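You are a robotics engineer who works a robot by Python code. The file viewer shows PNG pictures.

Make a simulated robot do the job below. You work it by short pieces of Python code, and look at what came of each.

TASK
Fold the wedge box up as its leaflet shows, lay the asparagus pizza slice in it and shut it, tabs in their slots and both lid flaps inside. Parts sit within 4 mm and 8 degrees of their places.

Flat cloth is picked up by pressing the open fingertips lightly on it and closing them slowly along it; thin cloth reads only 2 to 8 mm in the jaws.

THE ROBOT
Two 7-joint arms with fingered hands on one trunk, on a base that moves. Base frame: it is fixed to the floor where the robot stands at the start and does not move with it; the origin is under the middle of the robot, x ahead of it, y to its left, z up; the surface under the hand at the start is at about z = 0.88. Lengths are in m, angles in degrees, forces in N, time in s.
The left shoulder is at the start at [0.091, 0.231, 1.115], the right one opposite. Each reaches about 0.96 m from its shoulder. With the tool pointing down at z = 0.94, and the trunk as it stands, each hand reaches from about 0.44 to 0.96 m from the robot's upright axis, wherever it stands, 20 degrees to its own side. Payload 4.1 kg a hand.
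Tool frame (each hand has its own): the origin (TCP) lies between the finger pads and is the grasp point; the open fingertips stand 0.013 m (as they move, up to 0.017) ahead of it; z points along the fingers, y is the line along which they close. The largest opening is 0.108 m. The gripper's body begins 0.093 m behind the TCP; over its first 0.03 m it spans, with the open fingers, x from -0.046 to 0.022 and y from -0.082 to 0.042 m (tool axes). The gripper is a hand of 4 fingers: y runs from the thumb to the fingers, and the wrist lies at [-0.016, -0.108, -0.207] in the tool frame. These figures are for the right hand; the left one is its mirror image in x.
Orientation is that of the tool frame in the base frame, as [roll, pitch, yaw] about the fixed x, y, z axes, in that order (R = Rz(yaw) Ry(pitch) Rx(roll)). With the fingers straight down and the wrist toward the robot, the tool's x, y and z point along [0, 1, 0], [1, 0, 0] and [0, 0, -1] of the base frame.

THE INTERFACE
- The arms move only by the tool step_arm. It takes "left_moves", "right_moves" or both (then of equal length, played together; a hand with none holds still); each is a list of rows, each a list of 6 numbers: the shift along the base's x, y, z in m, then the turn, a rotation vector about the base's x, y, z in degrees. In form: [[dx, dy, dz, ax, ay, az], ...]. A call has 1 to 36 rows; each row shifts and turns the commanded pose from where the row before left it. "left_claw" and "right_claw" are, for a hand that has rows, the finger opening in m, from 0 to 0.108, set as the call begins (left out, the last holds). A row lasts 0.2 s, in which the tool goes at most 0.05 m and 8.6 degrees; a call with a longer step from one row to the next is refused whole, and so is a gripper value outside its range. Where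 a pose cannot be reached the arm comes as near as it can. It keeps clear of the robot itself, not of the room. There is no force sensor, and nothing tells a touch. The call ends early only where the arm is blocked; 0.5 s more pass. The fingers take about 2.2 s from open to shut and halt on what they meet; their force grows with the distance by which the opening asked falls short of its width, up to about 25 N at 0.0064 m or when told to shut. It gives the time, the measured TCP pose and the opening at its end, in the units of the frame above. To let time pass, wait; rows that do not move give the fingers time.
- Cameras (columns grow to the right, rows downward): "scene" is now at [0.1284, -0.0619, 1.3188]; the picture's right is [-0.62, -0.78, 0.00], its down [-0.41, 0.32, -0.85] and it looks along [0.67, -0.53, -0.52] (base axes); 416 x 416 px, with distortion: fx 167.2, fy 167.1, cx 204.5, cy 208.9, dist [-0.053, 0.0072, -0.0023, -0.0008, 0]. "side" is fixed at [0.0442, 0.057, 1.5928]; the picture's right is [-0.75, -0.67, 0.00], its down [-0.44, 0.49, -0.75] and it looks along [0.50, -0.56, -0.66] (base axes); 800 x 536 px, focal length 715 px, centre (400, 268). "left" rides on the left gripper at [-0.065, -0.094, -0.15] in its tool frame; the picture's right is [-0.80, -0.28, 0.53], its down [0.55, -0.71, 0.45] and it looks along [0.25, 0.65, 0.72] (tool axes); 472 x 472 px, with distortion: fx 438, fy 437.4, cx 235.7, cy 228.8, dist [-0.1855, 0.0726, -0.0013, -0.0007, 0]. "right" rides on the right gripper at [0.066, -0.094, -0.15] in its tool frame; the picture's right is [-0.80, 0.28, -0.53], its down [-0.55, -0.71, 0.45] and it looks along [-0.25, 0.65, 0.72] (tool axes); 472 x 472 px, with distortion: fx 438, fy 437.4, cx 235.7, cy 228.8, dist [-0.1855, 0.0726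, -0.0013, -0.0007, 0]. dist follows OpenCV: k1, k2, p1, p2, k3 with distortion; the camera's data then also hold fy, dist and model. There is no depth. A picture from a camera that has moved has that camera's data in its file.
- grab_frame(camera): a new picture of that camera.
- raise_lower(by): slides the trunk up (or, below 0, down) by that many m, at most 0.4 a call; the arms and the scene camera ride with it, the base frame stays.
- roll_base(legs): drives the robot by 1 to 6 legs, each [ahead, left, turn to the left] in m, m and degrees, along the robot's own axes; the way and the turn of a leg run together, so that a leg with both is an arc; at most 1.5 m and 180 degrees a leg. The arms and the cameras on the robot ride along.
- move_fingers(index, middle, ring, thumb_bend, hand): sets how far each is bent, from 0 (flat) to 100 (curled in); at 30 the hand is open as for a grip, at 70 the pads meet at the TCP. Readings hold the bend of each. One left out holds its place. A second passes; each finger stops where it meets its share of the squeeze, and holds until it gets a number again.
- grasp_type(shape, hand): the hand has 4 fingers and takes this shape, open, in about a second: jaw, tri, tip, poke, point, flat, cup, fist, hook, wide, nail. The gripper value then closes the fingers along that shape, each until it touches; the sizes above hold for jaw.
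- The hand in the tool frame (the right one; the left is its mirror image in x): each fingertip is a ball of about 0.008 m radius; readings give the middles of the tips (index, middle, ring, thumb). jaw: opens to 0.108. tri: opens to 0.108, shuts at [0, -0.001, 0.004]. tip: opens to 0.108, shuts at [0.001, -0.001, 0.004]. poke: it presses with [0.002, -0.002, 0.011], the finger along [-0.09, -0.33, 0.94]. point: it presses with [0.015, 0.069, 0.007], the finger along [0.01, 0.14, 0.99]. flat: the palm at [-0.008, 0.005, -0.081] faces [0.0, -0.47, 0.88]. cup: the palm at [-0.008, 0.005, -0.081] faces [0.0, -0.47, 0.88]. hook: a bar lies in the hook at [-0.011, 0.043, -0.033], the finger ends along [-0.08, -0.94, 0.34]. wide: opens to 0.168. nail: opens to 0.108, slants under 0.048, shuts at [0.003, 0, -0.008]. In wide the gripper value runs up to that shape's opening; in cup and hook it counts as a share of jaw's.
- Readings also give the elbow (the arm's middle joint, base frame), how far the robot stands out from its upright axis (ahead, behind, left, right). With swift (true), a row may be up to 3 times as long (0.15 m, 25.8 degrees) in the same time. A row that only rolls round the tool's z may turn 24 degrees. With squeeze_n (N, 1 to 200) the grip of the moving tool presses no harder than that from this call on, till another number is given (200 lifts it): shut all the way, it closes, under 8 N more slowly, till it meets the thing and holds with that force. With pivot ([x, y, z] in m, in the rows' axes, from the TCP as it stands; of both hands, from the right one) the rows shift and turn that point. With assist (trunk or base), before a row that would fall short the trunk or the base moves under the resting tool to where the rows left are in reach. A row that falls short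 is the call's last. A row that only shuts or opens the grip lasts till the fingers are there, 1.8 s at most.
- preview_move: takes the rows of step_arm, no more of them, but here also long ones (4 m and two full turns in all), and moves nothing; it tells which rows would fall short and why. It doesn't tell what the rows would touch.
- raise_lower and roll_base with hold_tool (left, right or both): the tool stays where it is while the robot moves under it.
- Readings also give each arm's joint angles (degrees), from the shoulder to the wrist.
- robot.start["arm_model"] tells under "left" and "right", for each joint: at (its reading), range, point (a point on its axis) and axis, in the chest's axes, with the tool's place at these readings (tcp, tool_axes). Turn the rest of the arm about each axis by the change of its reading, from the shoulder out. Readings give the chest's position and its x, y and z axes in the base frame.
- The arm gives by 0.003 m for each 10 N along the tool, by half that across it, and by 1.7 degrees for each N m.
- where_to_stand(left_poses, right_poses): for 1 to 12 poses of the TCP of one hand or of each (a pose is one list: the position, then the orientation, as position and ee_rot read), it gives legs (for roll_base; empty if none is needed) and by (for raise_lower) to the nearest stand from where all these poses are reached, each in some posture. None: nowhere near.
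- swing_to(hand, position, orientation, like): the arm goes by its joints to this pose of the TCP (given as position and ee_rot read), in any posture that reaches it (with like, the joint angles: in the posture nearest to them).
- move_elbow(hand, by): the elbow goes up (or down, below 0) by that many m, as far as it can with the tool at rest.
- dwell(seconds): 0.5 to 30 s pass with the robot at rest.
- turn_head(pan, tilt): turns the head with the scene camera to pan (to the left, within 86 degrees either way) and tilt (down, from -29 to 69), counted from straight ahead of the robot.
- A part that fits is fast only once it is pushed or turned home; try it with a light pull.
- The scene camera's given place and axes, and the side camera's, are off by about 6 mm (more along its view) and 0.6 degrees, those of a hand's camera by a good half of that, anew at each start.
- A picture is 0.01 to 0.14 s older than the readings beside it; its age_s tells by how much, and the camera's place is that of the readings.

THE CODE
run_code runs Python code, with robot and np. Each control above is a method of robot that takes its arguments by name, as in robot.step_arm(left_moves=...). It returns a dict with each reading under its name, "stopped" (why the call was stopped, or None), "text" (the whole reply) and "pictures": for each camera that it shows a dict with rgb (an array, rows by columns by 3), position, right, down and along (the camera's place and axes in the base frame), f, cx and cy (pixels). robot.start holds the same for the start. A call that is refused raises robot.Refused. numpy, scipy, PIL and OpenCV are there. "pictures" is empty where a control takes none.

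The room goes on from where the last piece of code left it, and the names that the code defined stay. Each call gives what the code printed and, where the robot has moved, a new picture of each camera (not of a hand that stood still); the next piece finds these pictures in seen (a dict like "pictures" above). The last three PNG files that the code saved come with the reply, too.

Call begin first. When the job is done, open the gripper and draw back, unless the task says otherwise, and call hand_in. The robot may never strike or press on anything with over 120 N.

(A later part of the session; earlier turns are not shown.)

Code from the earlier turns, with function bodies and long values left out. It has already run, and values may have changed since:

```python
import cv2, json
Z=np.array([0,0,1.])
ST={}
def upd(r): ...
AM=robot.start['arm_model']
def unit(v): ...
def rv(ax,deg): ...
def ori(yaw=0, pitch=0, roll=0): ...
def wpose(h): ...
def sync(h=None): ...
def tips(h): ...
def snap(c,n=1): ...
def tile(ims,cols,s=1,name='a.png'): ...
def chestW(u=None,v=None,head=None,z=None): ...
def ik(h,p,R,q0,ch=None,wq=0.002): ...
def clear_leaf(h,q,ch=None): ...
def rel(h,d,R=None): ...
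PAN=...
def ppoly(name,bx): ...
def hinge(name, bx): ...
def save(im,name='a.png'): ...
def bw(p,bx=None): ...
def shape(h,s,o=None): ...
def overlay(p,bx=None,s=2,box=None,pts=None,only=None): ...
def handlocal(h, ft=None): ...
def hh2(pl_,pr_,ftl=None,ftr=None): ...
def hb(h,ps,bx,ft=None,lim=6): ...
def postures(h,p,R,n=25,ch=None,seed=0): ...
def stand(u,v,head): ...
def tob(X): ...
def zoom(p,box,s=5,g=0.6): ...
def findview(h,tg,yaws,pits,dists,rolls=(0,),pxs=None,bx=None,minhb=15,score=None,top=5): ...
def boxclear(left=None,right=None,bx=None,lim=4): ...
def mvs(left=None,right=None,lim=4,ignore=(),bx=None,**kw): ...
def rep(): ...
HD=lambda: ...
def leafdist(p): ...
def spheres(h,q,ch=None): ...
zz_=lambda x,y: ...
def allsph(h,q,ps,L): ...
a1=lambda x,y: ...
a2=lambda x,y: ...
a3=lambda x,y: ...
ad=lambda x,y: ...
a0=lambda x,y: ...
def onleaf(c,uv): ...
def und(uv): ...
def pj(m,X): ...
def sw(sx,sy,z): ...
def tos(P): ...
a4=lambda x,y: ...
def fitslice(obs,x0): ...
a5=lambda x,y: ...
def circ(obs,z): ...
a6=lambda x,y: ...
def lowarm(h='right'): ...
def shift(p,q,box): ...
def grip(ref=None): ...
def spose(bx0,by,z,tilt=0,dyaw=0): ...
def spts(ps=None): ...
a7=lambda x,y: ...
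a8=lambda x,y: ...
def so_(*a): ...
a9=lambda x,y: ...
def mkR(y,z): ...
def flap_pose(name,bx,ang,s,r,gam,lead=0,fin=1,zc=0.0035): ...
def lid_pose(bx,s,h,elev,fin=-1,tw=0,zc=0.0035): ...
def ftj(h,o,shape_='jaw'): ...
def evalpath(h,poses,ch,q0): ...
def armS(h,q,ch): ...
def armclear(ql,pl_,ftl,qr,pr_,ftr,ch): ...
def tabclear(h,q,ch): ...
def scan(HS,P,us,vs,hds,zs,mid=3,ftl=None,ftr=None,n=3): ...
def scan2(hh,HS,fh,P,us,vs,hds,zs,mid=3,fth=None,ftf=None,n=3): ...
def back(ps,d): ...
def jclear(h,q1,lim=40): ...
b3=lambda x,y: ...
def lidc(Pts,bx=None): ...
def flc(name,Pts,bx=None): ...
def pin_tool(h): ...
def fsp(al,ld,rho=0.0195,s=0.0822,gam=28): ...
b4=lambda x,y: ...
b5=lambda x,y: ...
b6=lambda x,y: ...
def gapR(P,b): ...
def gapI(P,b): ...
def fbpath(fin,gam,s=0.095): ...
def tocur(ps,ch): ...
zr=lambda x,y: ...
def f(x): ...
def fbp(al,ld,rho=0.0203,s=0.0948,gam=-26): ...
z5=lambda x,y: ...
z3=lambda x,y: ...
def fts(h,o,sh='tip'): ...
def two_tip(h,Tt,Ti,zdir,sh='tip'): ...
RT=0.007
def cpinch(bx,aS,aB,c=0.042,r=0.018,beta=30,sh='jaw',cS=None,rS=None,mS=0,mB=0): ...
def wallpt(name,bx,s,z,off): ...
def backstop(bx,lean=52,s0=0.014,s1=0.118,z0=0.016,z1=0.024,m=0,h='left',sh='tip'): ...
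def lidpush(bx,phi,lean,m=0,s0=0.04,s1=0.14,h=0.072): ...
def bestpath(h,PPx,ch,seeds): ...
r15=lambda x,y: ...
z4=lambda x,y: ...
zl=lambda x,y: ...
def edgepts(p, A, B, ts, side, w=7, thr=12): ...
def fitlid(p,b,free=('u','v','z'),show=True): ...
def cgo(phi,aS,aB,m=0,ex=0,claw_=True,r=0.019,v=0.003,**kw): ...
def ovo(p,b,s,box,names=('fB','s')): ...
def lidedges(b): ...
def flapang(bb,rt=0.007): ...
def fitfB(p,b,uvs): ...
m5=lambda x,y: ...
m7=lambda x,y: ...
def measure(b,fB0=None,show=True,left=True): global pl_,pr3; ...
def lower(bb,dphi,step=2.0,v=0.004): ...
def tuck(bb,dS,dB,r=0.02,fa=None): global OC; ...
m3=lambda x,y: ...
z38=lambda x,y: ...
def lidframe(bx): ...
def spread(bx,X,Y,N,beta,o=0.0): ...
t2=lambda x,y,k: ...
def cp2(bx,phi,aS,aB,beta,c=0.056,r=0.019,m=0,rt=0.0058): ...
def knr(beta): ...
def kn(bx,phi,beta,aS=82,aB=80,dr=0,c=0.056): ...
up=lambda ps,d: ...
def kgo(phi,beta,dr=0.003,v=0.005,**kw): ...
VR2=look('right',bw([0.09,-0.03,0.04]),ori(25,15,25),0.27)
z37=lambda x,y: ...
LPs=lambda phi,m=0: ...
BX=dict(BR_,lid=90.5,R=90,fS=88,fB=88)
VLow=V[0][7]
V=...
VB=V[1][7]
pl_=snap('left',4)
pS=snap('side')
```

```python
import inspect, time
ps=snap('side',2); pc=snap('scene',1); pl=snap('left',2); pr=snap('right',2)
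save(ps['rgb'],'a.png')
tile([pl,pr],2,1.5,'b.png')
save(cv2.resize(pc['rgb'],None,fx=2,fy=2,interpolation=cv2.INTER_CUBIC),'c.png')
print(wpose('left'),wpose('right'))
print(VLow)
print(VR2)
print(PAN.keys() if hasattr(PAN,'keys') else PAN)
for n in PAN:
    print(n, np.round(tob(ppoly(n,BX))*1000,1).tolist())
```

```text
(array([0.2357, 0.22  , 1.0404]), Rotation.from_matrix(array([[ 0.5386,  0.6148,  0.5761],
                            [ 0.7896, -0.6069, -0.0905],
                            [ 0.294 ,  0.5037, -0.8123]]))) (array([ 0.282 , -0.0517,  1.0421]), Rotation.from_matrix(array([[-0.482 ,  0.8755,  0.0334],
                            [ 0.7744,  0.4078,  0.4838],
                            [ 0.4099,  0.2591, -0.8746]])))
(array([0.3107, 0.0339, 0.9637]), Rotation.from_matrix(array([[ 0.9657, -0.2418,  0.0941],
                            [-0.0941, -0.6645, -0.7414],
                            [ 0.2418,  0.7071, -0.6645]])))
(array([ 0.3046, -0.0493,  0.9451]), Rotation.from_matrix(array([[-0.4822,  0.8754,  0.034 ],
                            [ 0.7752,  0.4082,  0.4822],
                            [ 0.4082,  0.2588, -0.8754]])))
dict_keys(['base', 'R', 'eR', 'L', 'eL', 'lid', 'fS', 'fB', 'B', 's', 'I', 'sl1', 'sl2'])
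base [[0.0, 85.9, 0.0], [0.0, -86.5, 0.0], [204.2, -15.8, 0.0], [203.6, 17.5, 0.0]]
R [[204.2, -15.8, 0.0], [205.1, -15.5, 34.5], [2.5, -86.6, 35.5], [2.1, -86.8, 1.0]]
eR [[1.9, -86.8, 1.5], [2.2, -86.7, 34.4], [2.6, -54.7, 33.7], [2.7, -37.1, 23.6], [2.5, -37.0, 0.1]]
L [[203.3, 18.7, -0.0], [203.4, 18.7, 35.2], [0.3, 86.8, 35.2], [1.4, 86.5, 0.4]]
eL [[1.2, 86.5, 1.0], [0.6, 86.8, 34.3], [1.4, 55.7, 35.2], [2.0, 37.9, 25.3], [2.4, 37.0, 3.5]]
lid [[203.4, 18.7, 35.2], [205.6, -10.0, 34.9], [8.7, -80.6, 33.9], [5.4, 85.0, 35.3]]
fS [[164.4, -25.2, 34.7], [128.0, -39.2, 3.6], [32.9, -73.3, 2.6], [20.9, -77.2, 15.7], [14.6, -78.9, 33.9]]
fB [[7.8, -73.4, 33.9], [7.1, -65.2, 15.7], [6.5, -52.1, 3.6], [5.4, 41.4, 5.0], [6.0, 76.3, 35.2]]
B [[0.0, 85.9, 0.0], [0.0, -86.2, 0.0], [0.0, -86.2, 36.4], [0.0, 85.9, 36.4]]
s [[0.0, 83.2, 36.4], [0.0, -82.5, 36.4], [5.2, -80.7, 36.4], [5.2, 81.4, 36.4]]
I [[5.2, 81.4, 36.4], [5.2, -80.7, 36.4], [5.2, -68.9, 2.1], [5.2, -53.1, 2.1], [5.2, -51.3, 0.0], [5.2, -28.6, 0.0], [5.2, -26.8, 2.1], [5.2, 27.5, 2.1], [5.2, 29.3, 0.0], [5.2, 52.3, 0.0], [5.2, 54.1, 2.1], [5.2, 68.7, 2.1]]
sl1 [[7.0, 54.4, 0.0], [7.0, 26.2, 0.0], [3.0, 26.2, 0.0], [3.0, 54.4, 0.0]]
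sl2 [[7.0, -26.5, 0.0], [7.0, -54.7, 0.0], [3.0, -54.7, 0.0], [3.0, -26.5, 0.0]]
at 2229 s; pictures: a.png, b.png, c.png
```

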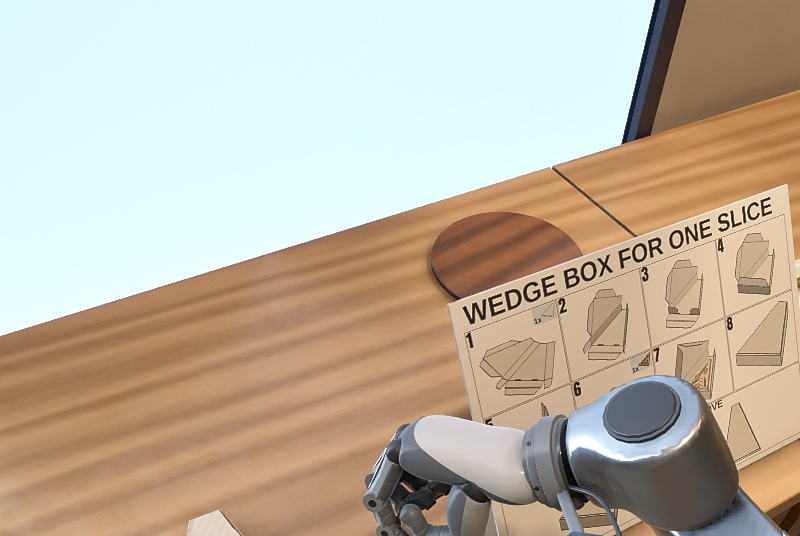

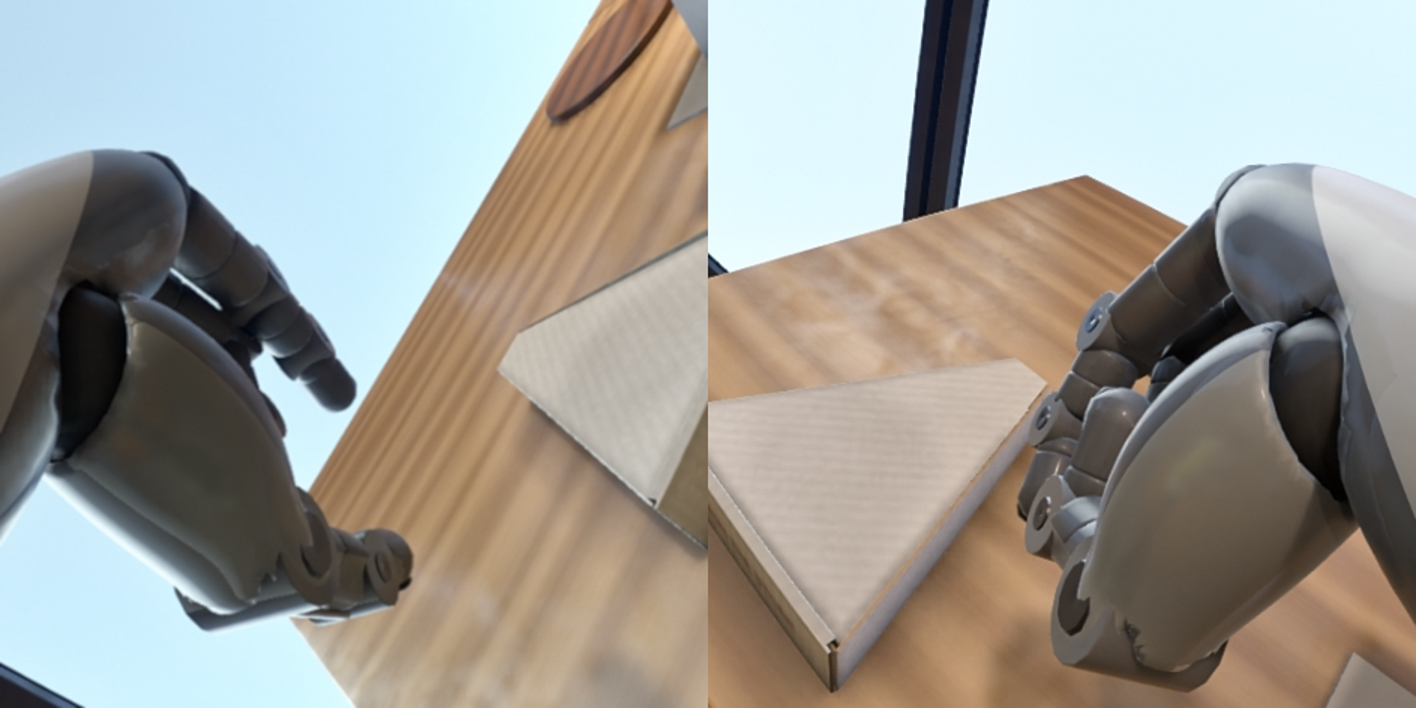

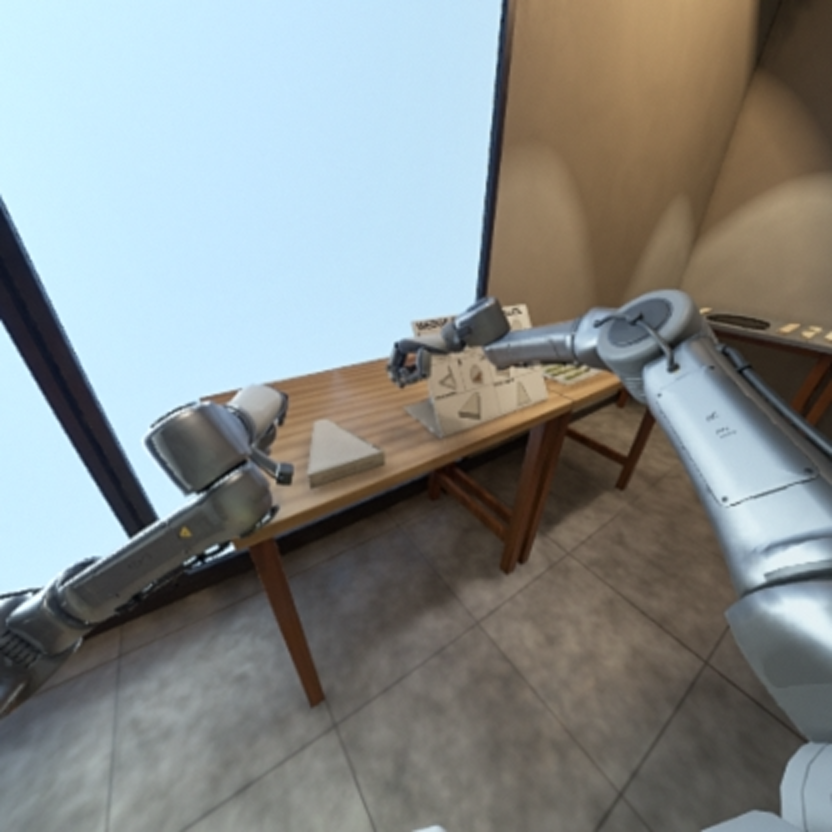

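```python
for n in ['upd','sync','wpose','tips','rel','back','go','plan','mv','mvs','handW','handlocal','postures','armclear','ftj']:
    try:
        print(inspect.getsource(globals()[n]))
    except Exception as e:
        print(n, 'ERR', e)
print(ST.keys())
print(tips('right'))
```

```text
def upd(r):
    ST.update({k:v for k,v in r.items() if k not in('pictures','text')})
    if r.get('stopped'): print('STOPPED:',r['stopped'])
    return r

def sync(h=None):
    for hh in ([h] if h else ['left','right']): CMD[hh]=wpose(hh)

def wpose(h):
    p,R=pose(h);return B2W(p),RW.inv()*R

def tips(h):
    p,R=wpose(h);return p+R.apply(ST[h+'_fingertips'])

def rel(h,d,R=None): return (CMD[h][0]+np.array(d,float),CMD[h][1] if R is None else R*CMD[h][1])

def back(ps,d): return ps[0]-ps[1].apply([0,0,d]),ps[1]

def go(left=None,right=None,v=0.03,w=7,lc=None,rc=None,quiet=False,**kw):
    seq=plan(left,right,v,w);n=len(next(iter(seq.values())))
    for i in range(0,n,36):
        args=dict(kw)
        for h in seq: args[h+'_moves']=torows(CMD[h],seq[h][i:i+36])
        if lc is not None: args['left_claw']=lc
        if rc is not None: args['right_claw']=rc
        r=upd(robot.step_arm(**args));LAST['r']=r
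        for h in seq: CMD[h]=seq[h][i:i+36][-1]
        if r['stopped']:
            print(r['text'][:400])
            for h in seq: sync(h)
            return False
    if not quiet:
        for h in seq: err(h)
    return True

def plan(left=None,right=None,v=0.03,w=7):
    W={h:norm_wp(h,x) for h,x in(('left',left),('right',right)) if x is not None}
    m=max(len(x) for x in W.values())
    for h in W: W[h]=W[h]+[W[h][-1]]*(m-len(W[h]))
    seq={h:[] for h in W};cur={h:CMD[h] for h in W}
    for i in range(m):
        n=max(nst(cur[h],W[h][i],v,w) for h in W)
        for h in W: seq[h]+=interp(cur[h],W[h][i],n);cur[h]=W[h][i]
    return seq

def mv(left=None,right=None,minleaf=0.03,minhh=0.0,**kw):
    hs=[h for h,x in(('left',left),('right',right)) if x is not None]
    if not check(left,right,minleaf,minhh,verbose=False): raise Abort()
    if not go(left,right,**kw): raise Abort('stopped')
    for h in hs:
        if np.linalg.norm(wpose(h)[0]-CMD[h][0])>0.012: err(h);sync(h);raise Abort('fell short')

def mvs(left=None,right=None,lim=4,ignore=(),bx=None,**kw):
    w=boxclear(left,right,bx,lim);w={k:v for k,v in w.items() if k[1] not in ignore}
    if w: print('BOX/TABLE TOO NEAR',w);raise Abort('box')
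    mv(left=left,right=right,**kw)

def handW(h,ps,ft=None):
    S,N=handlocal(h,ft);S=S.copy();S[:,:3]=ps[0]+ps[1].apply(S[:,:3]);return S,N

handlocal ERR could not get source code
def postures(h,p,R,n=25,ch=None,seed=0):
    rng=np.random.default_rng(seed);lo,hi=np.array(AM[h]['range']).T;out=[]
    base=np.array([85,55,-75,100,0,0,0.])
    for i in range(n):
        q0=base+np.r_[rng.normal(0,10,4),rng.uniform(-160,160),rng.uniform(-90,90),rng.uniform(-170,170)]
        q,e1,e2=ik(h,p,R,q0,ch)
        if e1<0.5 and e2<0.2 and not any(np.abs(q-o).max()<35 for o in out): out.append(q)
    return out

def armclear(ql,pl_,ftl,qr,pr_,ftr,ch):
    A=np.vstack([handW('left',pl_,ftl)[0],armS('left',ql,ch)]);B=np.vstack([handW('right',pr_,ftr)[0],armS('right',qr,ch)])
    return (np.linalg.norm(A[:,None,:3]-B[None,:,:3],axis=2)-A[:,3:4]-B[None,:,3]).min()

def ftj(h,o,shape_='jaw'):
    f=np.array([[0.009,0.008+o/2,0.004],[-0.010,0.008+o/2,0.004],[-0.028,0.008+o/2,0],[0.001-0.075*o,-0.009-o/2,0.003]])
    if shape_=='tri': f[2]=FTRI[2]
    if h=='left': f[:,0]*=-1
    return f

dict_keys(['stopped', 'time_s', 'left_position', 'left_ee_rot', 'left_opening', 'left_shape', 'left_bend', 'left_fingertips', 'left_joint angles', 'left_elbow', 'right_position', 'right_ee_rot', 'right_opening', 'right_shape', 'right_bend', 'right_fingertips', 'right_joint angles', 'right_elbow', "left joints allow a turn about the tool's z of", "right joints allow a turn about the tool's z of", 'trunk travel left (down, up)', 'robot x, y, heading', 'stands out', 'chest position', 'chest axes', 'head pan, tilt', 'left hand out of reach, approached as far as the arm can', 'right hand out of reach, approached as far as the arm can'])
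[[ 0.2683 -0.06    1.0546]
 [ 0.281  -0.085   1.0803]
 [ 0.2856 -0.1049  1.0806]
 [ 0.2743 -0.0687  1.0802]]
at 2229 s; pictures: none, as the robot has not moved
```

```python
print(ST['left_bend'],ST['right_bend'])
res={}
for ix,th in[(76,30),(79,30),(79,22)]:
    upd(robot.move_fingers(index=ix,thumb_bend=th,hand='left'));upd(robot.dwell(seconds=1.0))
    res[(ix,th)]=np.array(ST['left_fingertips']);print(ix,th,ST['left_bend'],np.round(res[(ix,th)]*1000,1).tolist())
pl=snap('left',2);pr=snap('right',2);pc=snap('scene',2)
S,N=handlocal('left',np.array(ST['left_fingertips']))
print([(n,np.round(s*1000).tolist()) for s,n in zip(S,N)])
print(AM['left']['range'])
save(cv2.resize(pl['rgb'],None,fx=2,fy=2,interpolation=cv2.INTER_CUBIC),'a.png')
```

```text
[54.0, 93.0, 95.0, 53.0] [80.0, 93.0, 95.0, 100.0]
76 30 [76.0, 93.0, 95.0, 31.0] [[-5.7, -5.8, -6.3], [9.0, -4.0, -50.8], [26.8, -7.5, -59.8], [8.5, -60.9, 2.1]]
79 30 [79.0, 93.0, 95.0, 24.0] [[-4.8, -12.0, -12.0], [9.0, -4.0, -50.8], [26.8, -7.5, -59.8], [7.3, -60.6, 1.7]]
79 22 [79.0, 93.0, 95.0, 22.0] [[-4.8, -12.0, -12.0], [9.0, -4.0, -50.8], [26.8, -7.5, -59.8], [7.8, -68.0, -1.0]]
[('f0p', [-9.0, 33.0, -87.0, 10.0]), ('f0p', [-9.0, 31.0, -77.0, 10.0]), ('f0p', [-8.0, 29.0, -67.0, 10.0]), ('f0p', [-8.0, 26.0, -57.0, 10.0]), ('f0p', [-7.0, 24.0, -47.0, 10.0]), ('f0p', [-7.0, 22.0, -37.0, 10.0]), ('f0m', [-7.0, 22.0, -37.0, 9.0]), ('f0m', [-6.0, 17.0, -29.0, 9.0]), ('f0m', [-6.0, 12.0, -21.0, 9.0]), ('f0m', [-5.0, 6.0, -13.0, 9.0]), ('f0d', [-5.0, 6.0, -13.0, 8.0]), ('f0d', [-5.0, 0.0, -13.0, 8.0]), ('f0d', [-5.0, -6.0, -12.0, 8.0]), ('f0tip', [-5.0, -12.0, -12.0, 8.0]), ('f1p', [12.0, 36.0, -90.0, 10.0]), ('f1p', [12.0, 35.0, -78.0, 10.0]), ('f1p', [11.0, 35.0, -67.0, 10.0]), ('f1p', [11.0, 34.0, -55.0, 10.0]), ('f1p',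 [10.0, 33.0, -44.0, 10.0]), ('f1p', [10.0, 32.0, -32.0, 10.0]), ('f1m', [10.0, 32.0, -32.0, 9.0]), ('f1m', [10.0, 22.0, -32.0, 9.0]), ('f1m', [9.0, 12.0, -31.0, 9.0]), ('f1m', [9.0, 2.0, -31.0, 9.0]), ('f1d', [9.0, 2.0, -31.0, 8.0]), ('f1d', [9.0, -0.0, -38.0, 8.0]), ('f1d', [9.0, -2.0, -44.0, 8.0]), ('f1tip', [9.0, -4.0, -51.0, 8.0]), ('f2p', [34.0, 30.0, -93.0, 10.0]), ('f2p', [33.0, 29.0, -82.0, 10.0]), ('f2p', [32.0, 28.0, -71.0, 10.0]), ('f2p', [30.0, 26.0, -60.0, 10.0]), ('f2p', [29.0, 25.0, -49.0, 10.0]), ('f2p', [28.0, 24.0, -38.0, 10.0]), ('f2m', [28.0, 24.0, -38.0, 9.0]), ('f2m', [28.0, 14.0, -38.0, 9.0]), ('f2m', [27.0, 3.0, -39.0, 9.0]), ('f2m', [27.0, -7.0, -39.0, 9.0]), ('f2d', [27.0, -7.0, -39.0, 8.0]), ('f2d', [27.0, -7.0, -46.0, 8.0]), ('f2d', [27.0, -7.0, -53.0, 8.0]), ('f2tip', [27.0, -8.0, -60.0, 8.0]), ('tp', [-4.0, -33.0, -107.0, 15.0]), ('tp', [-3.0, -39.0, -98.0, 15.0]), ('tp', [-2.0, -44.0, -88.0, 15.0]), ('tp', [-1.0, -50.0, -79.0, 15.0]), ('tp', [1.0, -56.0, -70.0, 15.0]), ('tp', [2.0, -62.0, -60.0, 15.0]), ('tm', [2.0, -62.0, -60.0, 10.0]), ('tm', [3.0, -65.0, -49.0, 10.0]), ('tm', [4.0, -68.0, -37.0, 10.0]), ('tm', [5.0, -71.0, -26.0, 10.0]), ('td', [5.0, -71.0, -26.0, 9.0]), ('td', [6.0, -70.0, -17.0, 9.0]), ('td', [7.0, -69.0, -9.0, 9.0]), ('ttip', [8.0, -68.0, -1.0, 8.0]), ('palm', [-6.0, 28.0, -94.0, 17.0]), ('palm', [-4.0, 11.0, -102.0, 17.0]), ('palm', [-3.0, -5.0, -109.0, 17.0]), ('palm', [-1.0, -22.0, -117.0, 17.0]), ('palm', [1.0, -38.0, -124.0, 17.0]), ('palm', [2.0, -55.0, -132.0, 17.0]), ('palm', [12.0, 28.0, -94.0, 17.0]), ('palm', [12.0, 11.0, -102.0, 17.0]), ('palm', [12.0, -5.0, -109.0, 17.0]), ('palm', [13.0, -22.0, -117.0, 17.0]), ('palm', [13.0, -38.0, -124.0, 17.0]), ('palm', [13.0, -55.0, -132.0, 17.0]), ('palm', [32.0,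 28.0, -94.0, 17.0]), ('palm', [31.0, 11.0, -102.0, 17.0]), ('palm', [29.0, -5.0, -109.0, 17.0]), ('palm', [28.0, -22.0, -117.0, 17.0]), ('palm', [27.0, -38.0, -124.0, 17.0]), ('palm', [25.0, -55.0, -132.0, 17.0]), ('ring', [16.0, -70.0, -152.0, 36.0]), ('ring', [16.0, -80.0, -166.0, 36.0]), ('wrist', [16.0, -108.0, -207.0, 56.0]), ('wrist', [16.0, -130.0, -235.0, 56.0]), ('cam', [-20.0, -90.0, -165.0, 12.0]), ('cam', [-43.0, -94.0, -160.0, 12.0]), ('cam', [-66.0, -98.0, -155.0, 12.0]), ('cam', [-68.0, -98.0, -156.0, 21.0]), ('cam', [-70.0, -102.0, -162.0, 21.0])]
[[-66.0, 170.0], [-23.0, 147.0], [-147.0, 147.0], [2.0, 144.0], [-164.0, 164.0], [-115.0, 115.0], [-172.0, 172.0]]
at 2235 s; pictures: scene, side, a.png
```

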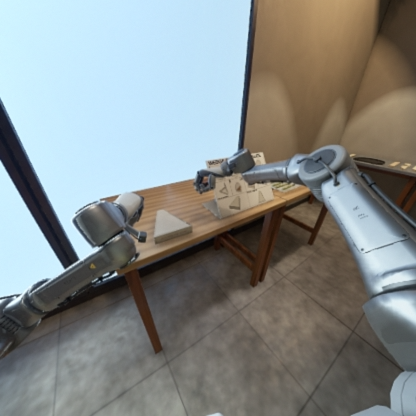

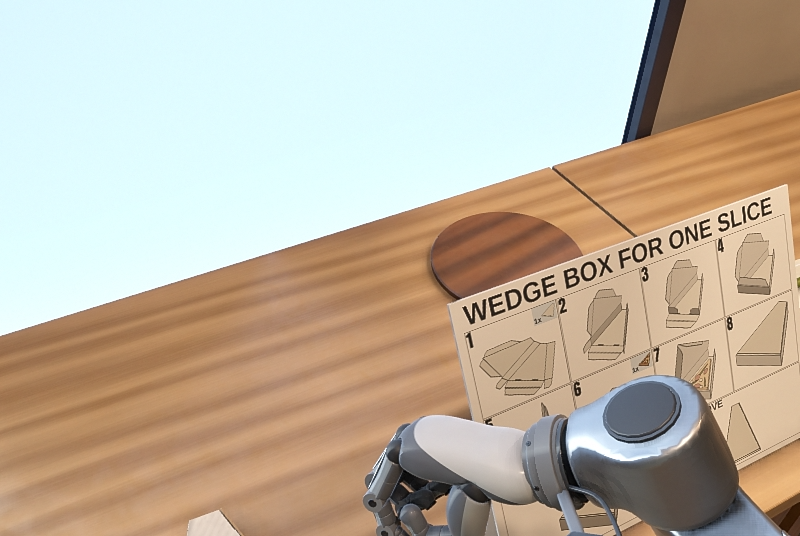

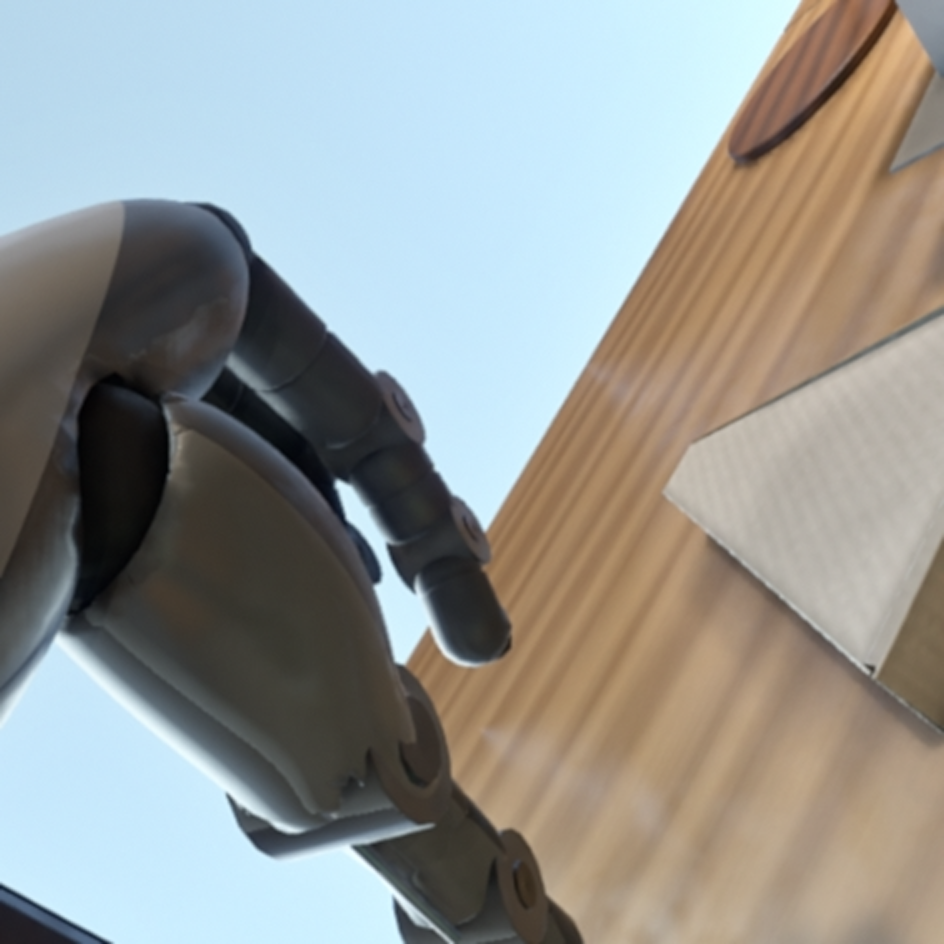

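```python
print(ST['stands out'],ST['trunk travel left (down, up)'],chestW()[0])
FTL=np.array(ST['left_fingertips'])
def hookpose(bx,zI=0.022,bI=(0.202,0.0),mT=0.0,roll=0,ft=None,offT=0.0012,shift=(0,0,0)):
    ft=FTL if ft is None else ft
    I=bw([bI[0],bI[1],zI],bx);d=np.linalg.norm(ft[0]-ft[3])
    o,a,out,n=hinge('lid',dict(bx,lid=90))
    from scipy.optimize import brentq
    if a@(bw([1,0,0],bx)-bw([0,0,0],bx))<0: raise Exception('dir')
    Tf=lambda s:o+a*s+out*offT+Z*(RT+mT)
    s=brentq(lambda s:np.linalg.norm(Tf(s)-I)-d,0.05,0.2);T=Tf(s)
    R=rv(unit(I-T),roll)*mkR(I-T,-Z*1.0)*mkR(ft[0]-ft[3],Z*1.0).inv()
    return (T-R.apply(ft[3])+np.array(shift),R),T,I
o,a,out,n=hinge('lid',dict(BX,lid=90));print(tob(o),a,out,n)
HP,T,I=hookpose(BX);print(HP[0],HP[1].as_matrix().round(2),tob(T),tob(I))
print(hb('left',HP,BX,FTL,lim=10))
```

```text
[0.876, 0.289, 0.484, 0.437] [-0.627, 0.313] [-0.4114  0.3539  1.119 ]
[0.0033 0.0858 0.0353] [ 0.9238 -0.383  -0.0005] [-0.383  -0.9238  0.    ] [-0.0004  0.0002 -1.    ]
[0.4582 0.0769 0.8858] [[ 0.49  0.78 -0.39]
 [ 0.86 -0.38  0.34]
 [ 0.11 -0.5  -0.86]] [0.1579 0.0327 0.0422] [ 0.202 -0.     0.022]
{'base': {'f0m': 9}, 'R': {'f0d': 5, 'f0m': 6, 'f0tip': 8}, 'L': {'ttip': -1, 'td': 6}, 'lid': {'ttip': -1, 'f0tip': 5, 'td': 5}, 'table': {'f0m': 6}}
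at 2235 s; pictures: none, as the robot has not moved
```

```python
shape('right','poke');upd(robot.dwell(seconds=0.8));FTR=np.array(ST['right_fingertips']);print(np.round(FTR*1000,1),ST['right_bend'])
def strippose(bx,yaw,pitch,roll=0,m=0,b=(0.0045,-0.062)):
    R=ori(yaw,pitch,roll);P=bw([b[0],b[1],0.0364+RT+m],bx);return P-R.apply(FTR[0]),R
HP,T,I=hookpose(BX,zI=0.023)
lo,hi=np.array(AM['left']['range']).T;loR,hiR=np.array(AM['right']['range']).T
t0=time.time();out=[]
for yaw in(0,25,50):
  for pit in(0,20):
    for rl in(0,20):
        ps=strippose(BX,yaw,pit,rl);print(yaw,pit,rl,hh2(HP,ps,FTL,FTR),hb('right',ps,BX,FTR,lim=5))
for u in(-0.32,-0.24,-0.16):
  for v in(0.25,0.4):
    for hd in(-23,):
      for zc in(1.15,1.27,1.38):
        ch=chestW(u,v,hd,zc)
        L=[(round(np.minimum(q-lo,hi-q).min()),q.round().astype(int).tolist(),round(tabclear('left',q,ch),3)) for q in postures('left',*HP,n=6,ch=ch)]
        print(u,v,hd,zc,sorted(L,reverse=True)[:2])
print(time.time()-t0)
```

```text
[[  1.7  -0.1   2.4]
 [ -9.7  -4.5 -49.6]
 [-26.9  -8.  -60.7]
 [  6.1  -4.  -44.3]] [71.0, 93.0, 95.0, 100.0]
0 0 0 (99, 'cam', 'palm') {'eR': {'f0tip': 2}, 'lid': {'f0tip': 2}, 'fB': {'f0tip': 2}, 'B': {'f0tip': 0}, 'I': {'f0tip': -1, 'f0d': 4}}
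0 0 20 (100, 'cam', 'palm') {'eR': {'f0tip': 2}, 'lid': {'f0tip': 2}, 'fB': {'f0tip': 2}, 'B': {'f0tip': 0}, 'I': {'f0tip': -1, 'f0d': 4}}
0 20 0 (130, 'cam', 'f1p') {'eR': {'f0tip': 2}, 'lid': {'f0tip': 2}, 'fB': {'f0tip': 2}, 'B': {'f0tip': 0}, 'I': {'f0tip': -1, 'f0d': 5}}
0 20 20 (131, 'cam', 'palm') {'eR': {'f0tip': 2}, 'lid': {'f0tip': 2}, 'fB': {'f0tip': 2}, 'B': {'f0tip': 0}, 'I': {'f0tip': -1, 'f0d': 5}}
25 0 0 (88, 'cam', 'palm') {'eR': {'f0tip': 2}, 'lid': {'f0tip': 2}, 'fB': {'f0tip': 2}, 'B': {'f0tip': 0}, 'I': {'f0tip': -1, 'f0d': 3}}
25 0 20 (86, 'cam', 'palm') {'eR': {'f0tip': 2}, 'lid': {'f0tip': 2}, 'fB': {'f0tip': 2}, 'B': {'f0tip': 0}, 'I': {'f0tip': -1, 'f0d': 4}}
25 20 0 (117, 'cam', 'palm') {'eR': {'f0tip': 2}, 'lid': {'f0tip': 2}, 'fB': {'f0tip': 2}, 'B': {'f0tip': 0}, 'I': {'f0tip': -1, 'f0d': 5}}
25 20 20 (109, 'cam', 'palm') {'eR': {'f0tip': 2}, 'lid': {'f0tip': 2}, 'fB': {'f0tip': 2}, 'B': {'f0tip': 0}, 'I': {'f0tip': -1, 'f0d': 5}}
50 0 0 (85, 'cam', 'palm') {'eR': {'f0tip': 2}, 'lid': {'f0tip': 2}, 'fB': {'f0tip': 2}, 'B': {'f0tip': 0, 'f0d': 5}, 'I': {'f0tip': -1, 'f0d': 3}}
50 0 20 (71, 'cam', 'palm') {'eR': {'f0tip': 2}, 'lid': {'f0tip': 2}, 'fB': {'f0tip': 2}, 'B': {'f0tip': 0}, 'I': {'f0tip': -1, 'f0d': 3}}
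50 20 0 (104, 'cam', 'palm') {'eR': {'f0tip': 2}, 'lid': {'f0tip': 2}, 'fB': {'f0tip': 2}, 'B': {'f0tip': 0}, 'I': {'f0tip': -1, 'f0d': 4}}
50 20 20 (86, 'cam', 'palm') {'eR': {'f0tip': 2}, 'lid': {'f0tip': 2}, 'fB': {'f0tip': 2}, 'B': {'f0tip': 0}, 'I': {'f0tip': -1, 'f0d': 4}}
-0.32 0.25 -23 1.15 [(43, [94, 23, -104, 45, 107, -69, 31], np.float64(0.143))]
-0.32 0.25 -23 1.27 []
-0.32 0.25 -23 1.38 []
-0.32 0.4 -23 1.15 []
-0.32 0.4 -23 1.27 []
-0.32 0.4 -23 1.38 []
-0.24 0.25 -23 1.15 [(27, [106, 30, -120, 75, 113, -55, 49], np.float64(0.143)), (19, [97, 32, -112, 52, -67, 66, -153], np.float64(0.143))]
-0.24 0.25 -23 1.27 [(24, [95, 24, -123, 69, 108, -48, 51], np.float64(0.143)), (17, [86, 26, -112, 44, -69, 59, -155], np.float64(0.143))]
-0.24 0.25 -23 1.38 [(28, [81, 16, -119, 53, 102, -47, 47], np.float64(0.143)), (9, [74, 16, -108, 24, -72, 56, -163], np.float64(0.143))]
-0.24 0.4 -23 1.15 []
-0.24 0.4 -23 1.27 []
-0.24 0.4 -23 1.38 []
-0.16 0.25 -23 1.15 [(30, [104, 35, -117, 71, -68, 59, -139], np.float64(0.143)), (26, [78, 36, -68, 71, -105, 89, -137], np.float64(0.143))]
-0.16 0.25 -23 1.27 [(34, [69, 31, -69, 65, -113, 81, -138], np.float64(0.143)), (27, [93, 28, -120, 65, -72, 52, -137], np.float64(0.143))]
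-0.16 0.25 -23 1.38 [(29, [61, 23, -68, 53, -120, 72, -143], np.float64(0.143)), (28, [82, 21, -119, 52, -75, 48, -140], np.float64(0.143))]
-0.16 0.4 -23 1.15 [(34, [104, 11, -111, 59, 113, -65, 55], np.float64(0.143)), (24, [98, 11, -108, 34, -66, 73, -148], np.float64(0.143))]
-0.16 0.4 -23 1.27 [(28, [92, 5, -113, 50, 106, -60, 54], np.float64(0.143)), (18, [86, 3, -107, 20, -71, 68, -153], np.float64(0.143))]
-0.16 0.4 -23 1.38 []
7.646790027618408
at 2237 s; pictures: scene, right, side
```

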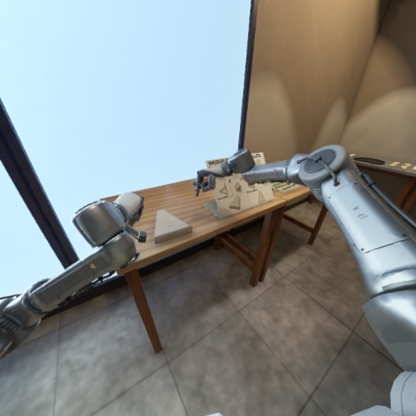

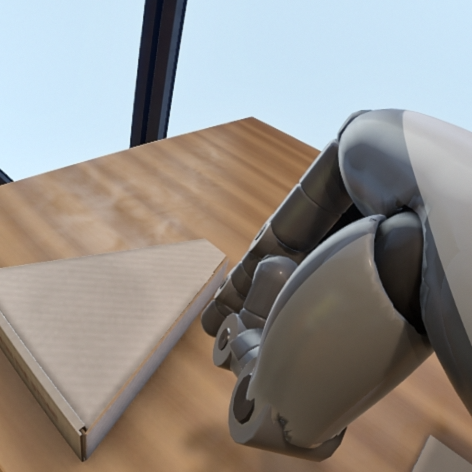

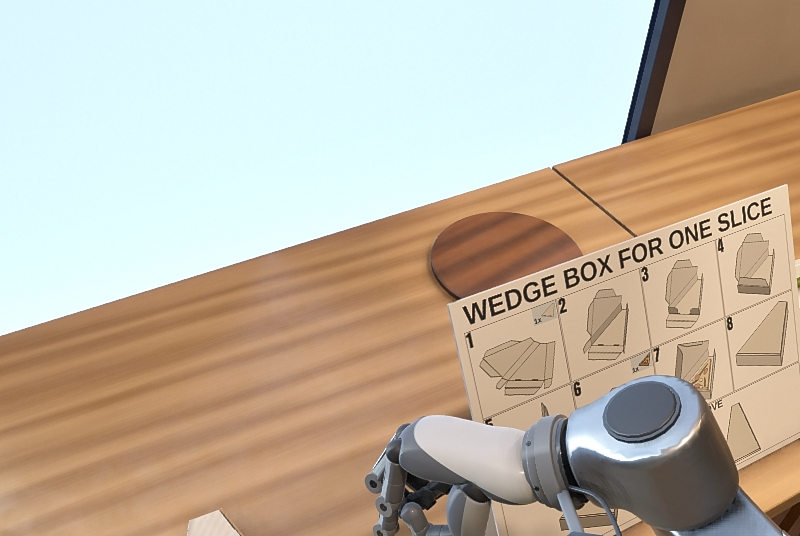

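```python
print('now',ST['left_joint angles'],ST['right_joint angles'])
for (u,v,hd,zc) in[(-0.32,0.25,-23,1.12),(-0.30,0.22,-23,1.12),(-0.34,0.18,-23,1.12),(-0.32,0.25,-15,1.12)]:
    ch=chestW(u,v,hd,zc)
    L=[(round(np.minimum(q-lo,hi-q).min()),q.round().astype(int).tolist()) for q in postures('left',*HP,n=8,ch=ch)]
    print(u,v,hd,sorted(L,reverse=True)[:2])
    for yaw,pit,rl in[(0,20,20),(25,20,20),(25,20,0),(50,20,0),(25,35,20)]:
        ps=strippose(BX,yaw,pit,rl)
        q,e1,e2=ik('right',*ps,np.array(ST['right_joint angles'],float),ch)
        print('    R',yaw,pit,rl,round(e1,1),round(np.minimum(q-loR,hiR-q).min()),q.round().astype(int).tolist(),'leaf %.3f tab %.3f'%(clear_leaf('right',q,ch),tabclear('right',q,ch)))
```

```text
now [49.2, 36.4, -39.5, 130.6, 6.7, -94.2, 40.6] [101.0, 43.8, -125.6, 51.6, 19.4, 53.7, 115.5]
-0.32 0.25 -23 [(43, [96, 25, -104, 46, 108, -71, 31])]
    R 0 20 20 0.0 26 [94, 54, -114, 118, -5, -33, 135] leaf 0.135 tab 0.131
    R 25 20 20 0.0 39 [85, 55, -103, 105, -3, 1, 114] leaf 0.119 tab 0.103
    R 25 20 0 0.0 28 [101, 52, -119, 114, -9, -22, 119] leaf 0.155 tab 0.140
    R 50 20 0 0.0 41 [90, 54, -106, 101, -8, 10, 98] leaf 0.122 tab 0.107
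    R 25 35 20 0.0 39 [61, 55, -78, 105, -13, 0, 104] leaf 0.118 tab 0.082
-0.3 0.22 -23 [(35, [101, 32, -112, 63, 112, -64, 37]), (6, [94, 32, -108, 38, -66, 72, -166])]
    R 0 20 20 0.0 22 [96, 51, -115, 122, -5, -39, 137] leaf 0.135 tab 0.131
    R 25 20 20 0.0 34 [86, 55, -104, 110, -6, -4, 117] leaf 0.119 tab 0.101
    R 25 20 0 0.0 25 [103, 50, -121, 119, -8, -28, 121] leaf 0.155 tab 0.140
    R 50 20 0 0.0 38 [92, 53, -107, 106, -11, 4, 102] leaf 0.122 tab 0.106
    R 25 35 20 0.0 34 [62, 54, -80, 110, -18, -5, 109] leaf 0.118 tab 0.078
-0.34 0.18 -23 [(39, [97, 34, -108, 55, 110, -67, 29])]
    R 0 20 20 0.0 28 [98, 43, -115, 116, -1, -39, 139] leaf 0.135 tab 0.131
    R 25 20 20 0.0 41 [89, 47, -104, 103, -3, -5, 119] leaf 0.119 tab 0.100
    R 25 20 0 0.0 27 [105, 41, -120, 112, -4, -28, 123] leaf 0.155 tab 0.140
    R 50 20 0 0.0 40 [93, 45, -107, 99, -9, 4, 104] leaf 0.122 tab 0.105
    R 25 35 20 0.0 40 [67, 47, -83, 104, -17, -8, 111] leaf 0.118 tab 0.076
-0.32 0.25 -15 []
    R 0 20 20 0.0 20 [93, 64, -117, 124, -8, -36, 137] leaf 0.135 tab 0.131
    R 25 20 20 0.0 33 [81, 67, -102, 111, -6, -1, 115] leaf 0.119 tab 0.102
    R 25 20 0 0.0 24 [101, 62, -123, 120, -11, -26, 120] leaf 0.155 tab 0.140
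    R 50 20 0 0.0 36 [88, 65, -107, 108, -11, 7, 99] leaf 0.122 tab 0.107
    R 25 35 20 0.0 33 [53, 65, -72, 111, -16, -2, 106] leaf 0.118 tab 0.080
at 2237 s; pictures: none, as the robot has not moved
```

```python
sync()
mvs(right=[(np.array([0.22,-0.02,1.06]),ori(25,20,10)),(np.array([0.11,0.08,1.06]),ori(25,20,10))],left=[rel('left',[0.0,0.05,0.02]),rel('left',[0.0,0.09,0.02])],lim=20,minhh=0.02)
ch=chestW(-0.32,0.21,-23,chestW()[0][2])
for h in('left','right'): print(h,ST[h+'_joint angles'],clear_leaf(h,np.array(ST[h+'_joint angles']),ch),tabclear(h,np.array(ST[h+'_joint angles']),ch))
```

```text
left at [0.2367 0.3114 1.0603] err mm [ 1.   1.4 -0.1] deg [ 0.1  0.1 -0.1] bend [79.0, 93.0, 95.0, 22.0] elb [0.08 0.66 0.95] q [ 42  47 -28 140  16 -93  38]
right at [0.1092 0.079  1.0581] err mm [-0.8 -1.  -1.9] deg [-0.1  0.   0.1] bend [71.0, 93.0, 95.0, 100.0] elb [-0.3  -0.21  1.33] q [ 116   69 -122  119    4    0  115]
left [42.3, 46.9, -28.1, 139.9, 16.3, -92.8, 38.0] 0.28492984505985275 0.10178182098560296
right [116.2, 68.8, -122.5, 119.3, 4.4, -0.4, 115.0] 0.13393343354198314 0.26737153438312317
at 2239 s; pictures: scene, right, left, side
```

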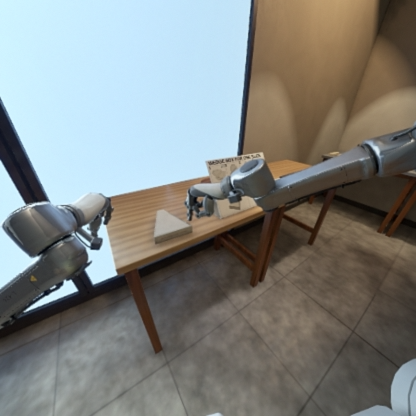

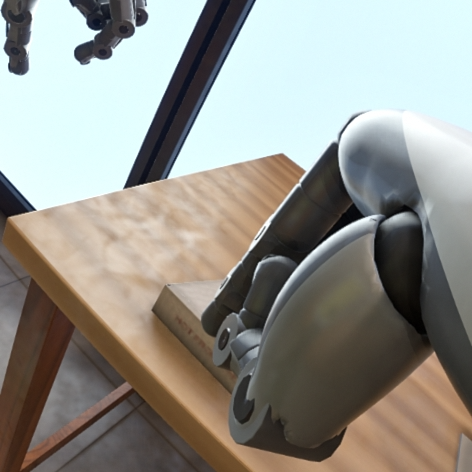

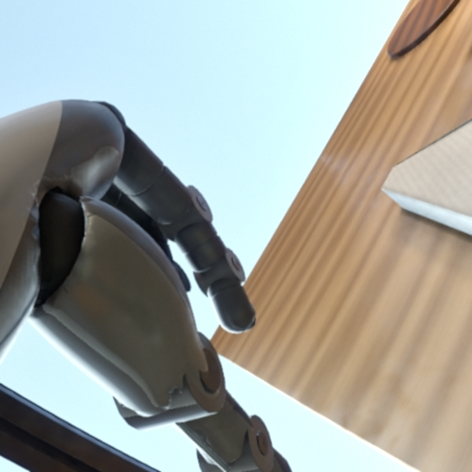

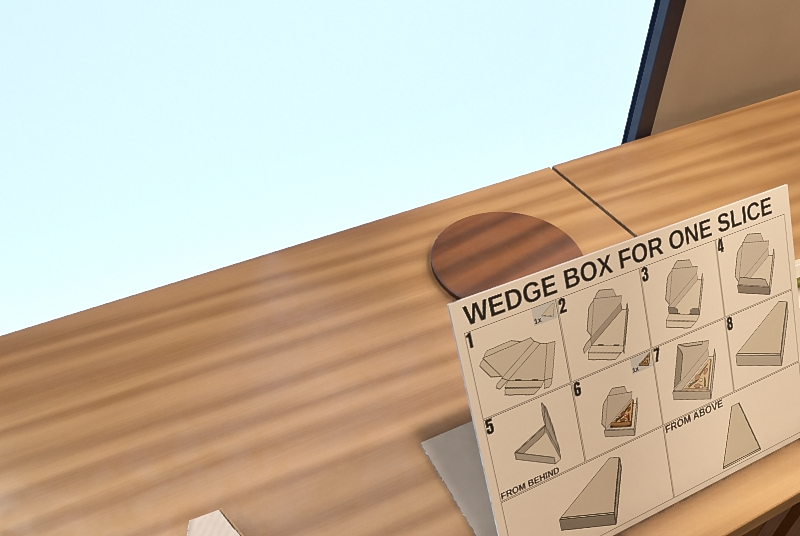

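```python
stand(-0.32,0.21,-23)
up=lambda ps,d:(ps[0]+np.array(d,float),ps[1])
mvs(left=[up(HP,[0.0,0.02,0.12]),up(HP,[0.005,0,0.06])],lim=15,minhh=0.02)
upd(robot.dwell(seconds=0.5))
pl=snap('left',2);pr=snap('right',2)
tile([overlay(pl,BX,2,only=['lid','R','L','s']),overlay(pr,BX,2,only=['lid','R','L','s','B'])],2,1,'a.png')
```

```text
chest [-0.3189  0.2084  1.1196] head -23.200000000000003
left at [0.4636 0.0775 0.9484] err mm [0.2 0.7 1.5] deg [ 0.3  0.2 -0. ] bend [79.0, 93.0, 95.0, 21.0] elb [0.23 0.3  1.11] q [  79   29  -50   56   63 -100   30]
at 2244 s; pictures: scene, right, left, side, a.png
```

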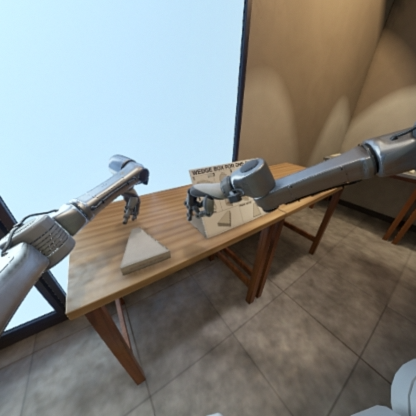

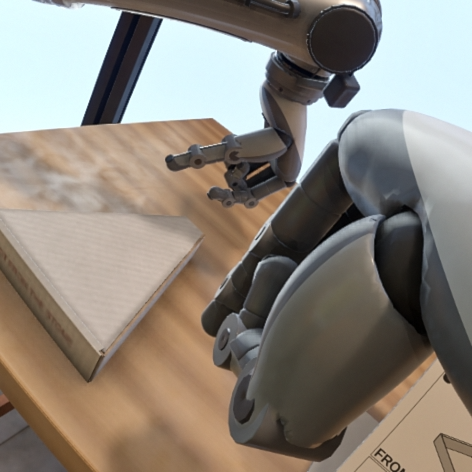

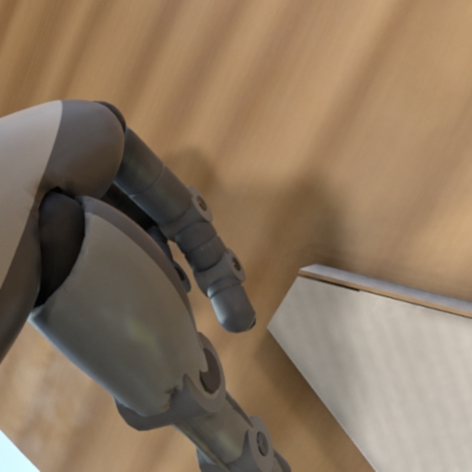

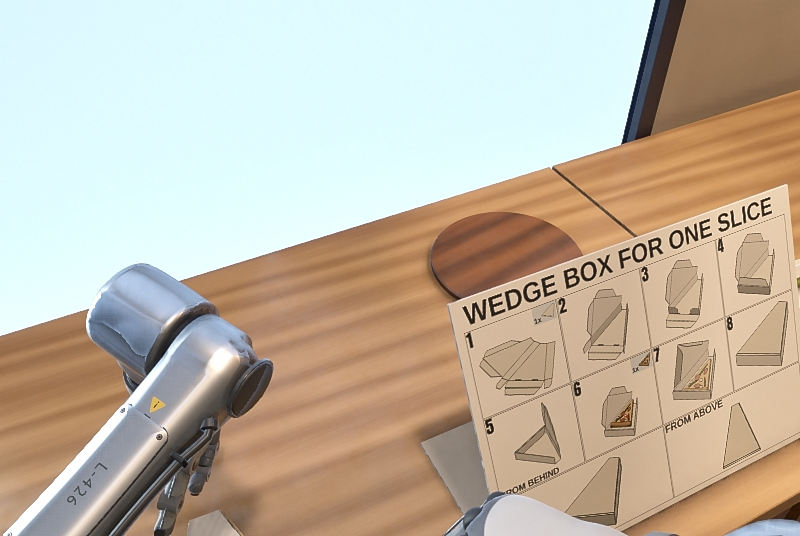

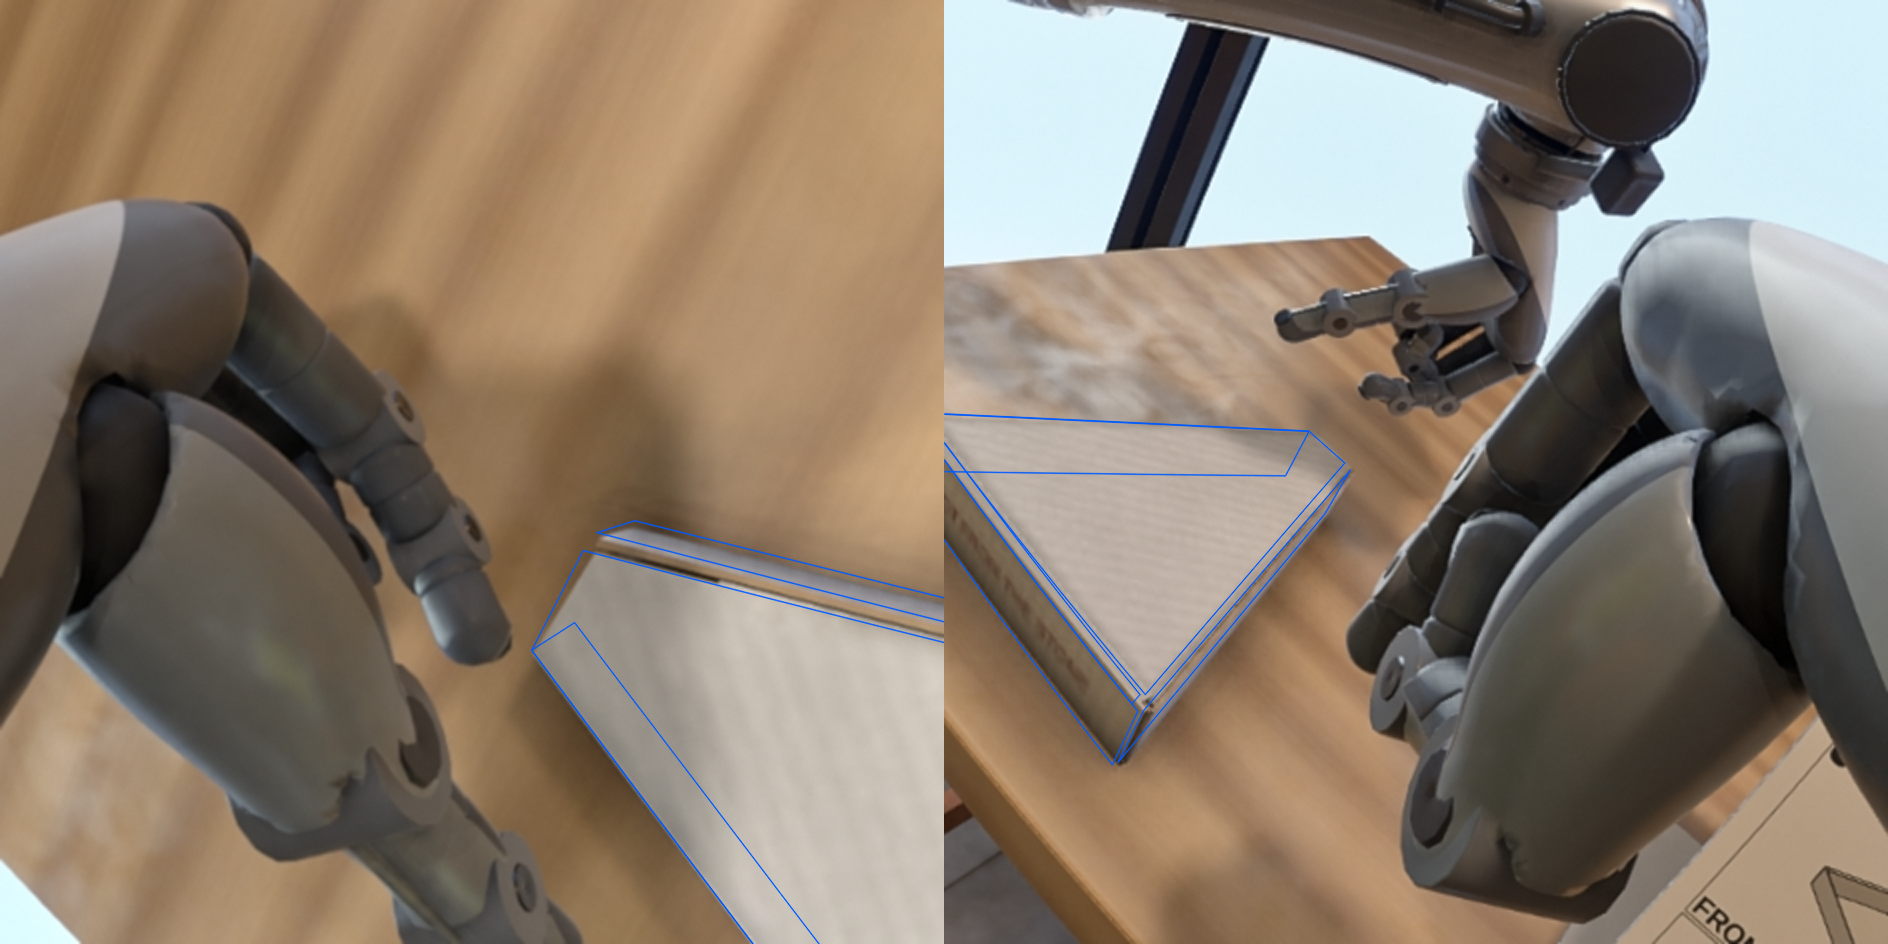

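```python
FTL=np.array(ST['left_fingertips']);FTR=np.array(ST['right_fingertips']);print(np.round(FTL[[0,3]]*1000,1),np.round(FTR[0]*1000,1))
H0,T,I=hookpose(BX,zI=0.0225,mT=0.005)
hd=unit((I-T)*[1,1,0]);fw=unit(bw([1,0,0])-bw([0,0,0]))
H1=up(H0,fw*0.016)
print(hb('left',H1,BX,FTL,lim=10),hb('left',H0,BX,FTL,lim=10))
SP=strippose(BX,25,20,5,m=0.007)
mvs(left=[up(H1,[0,0,0.03]),H1],right=[up(SP,[0,0,0.04]),SP],lim=2,minhh=0.02,v=0.012)
upd(robot.dwell(seconds=0.6))
pl=snap('left',2);pr=snap('right',2)
print(np.round(tob(tips('left'))*1000,1)[[0,3]],np.round(tob(tips('right'))*1000,1)[0])
tile([overlay(pl,BX,2,only=['lid','R','L','s']),overlay(pr,BX,2,only=['lid','R','L','s','B'])],2,1,'a.png')
```

```text
[[ -4.8 -12.  -12. ]
 [  7.8 -68.   -1. ]] [ 1.7 -0.1  2.4]
{'L': {'ttip': 5}, 'lid': {'ttip': 5}, 'table': {'f0m': 5}} {'base': {'f0m': 8, 'f0d': 9}, 'R': {'f0d': 5, 'f0m': 6, 'f0tip': 8}, 'L': {'ttip': 4}, 'lid': {'ttip': 4, 'f0tip': 5, 'f0d': 8}, 'table': {'f0m': 5}}
left at [0.4774 0.0778 0.8852] err mm [ 4.2  1.1 -0.9] deg [-0.1 -0.   0.2] bend [79.0, 93.0, 95.0, 21.0] elb [0.2  0.24 1.1 ] q [ 82  19 -54  32  63 -94  18]
right at [0.2511 0.0227 0.9327] err mm [ 1.  -0.3  0.6] deg [ 0.1 -0.1  0.1] bend [71.0, 93.0, 95.0, 100.0] elb [-0.08 -0.32  1.24] q [ 100   49 -114  115   -3  -23  116]
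[[222.1   1.3  21.6]
 [179.8  33.2  46.2]] [  5.6 -62.3  51.1]
at 2249 s; pictures: scene, right, left, side, a.png
```

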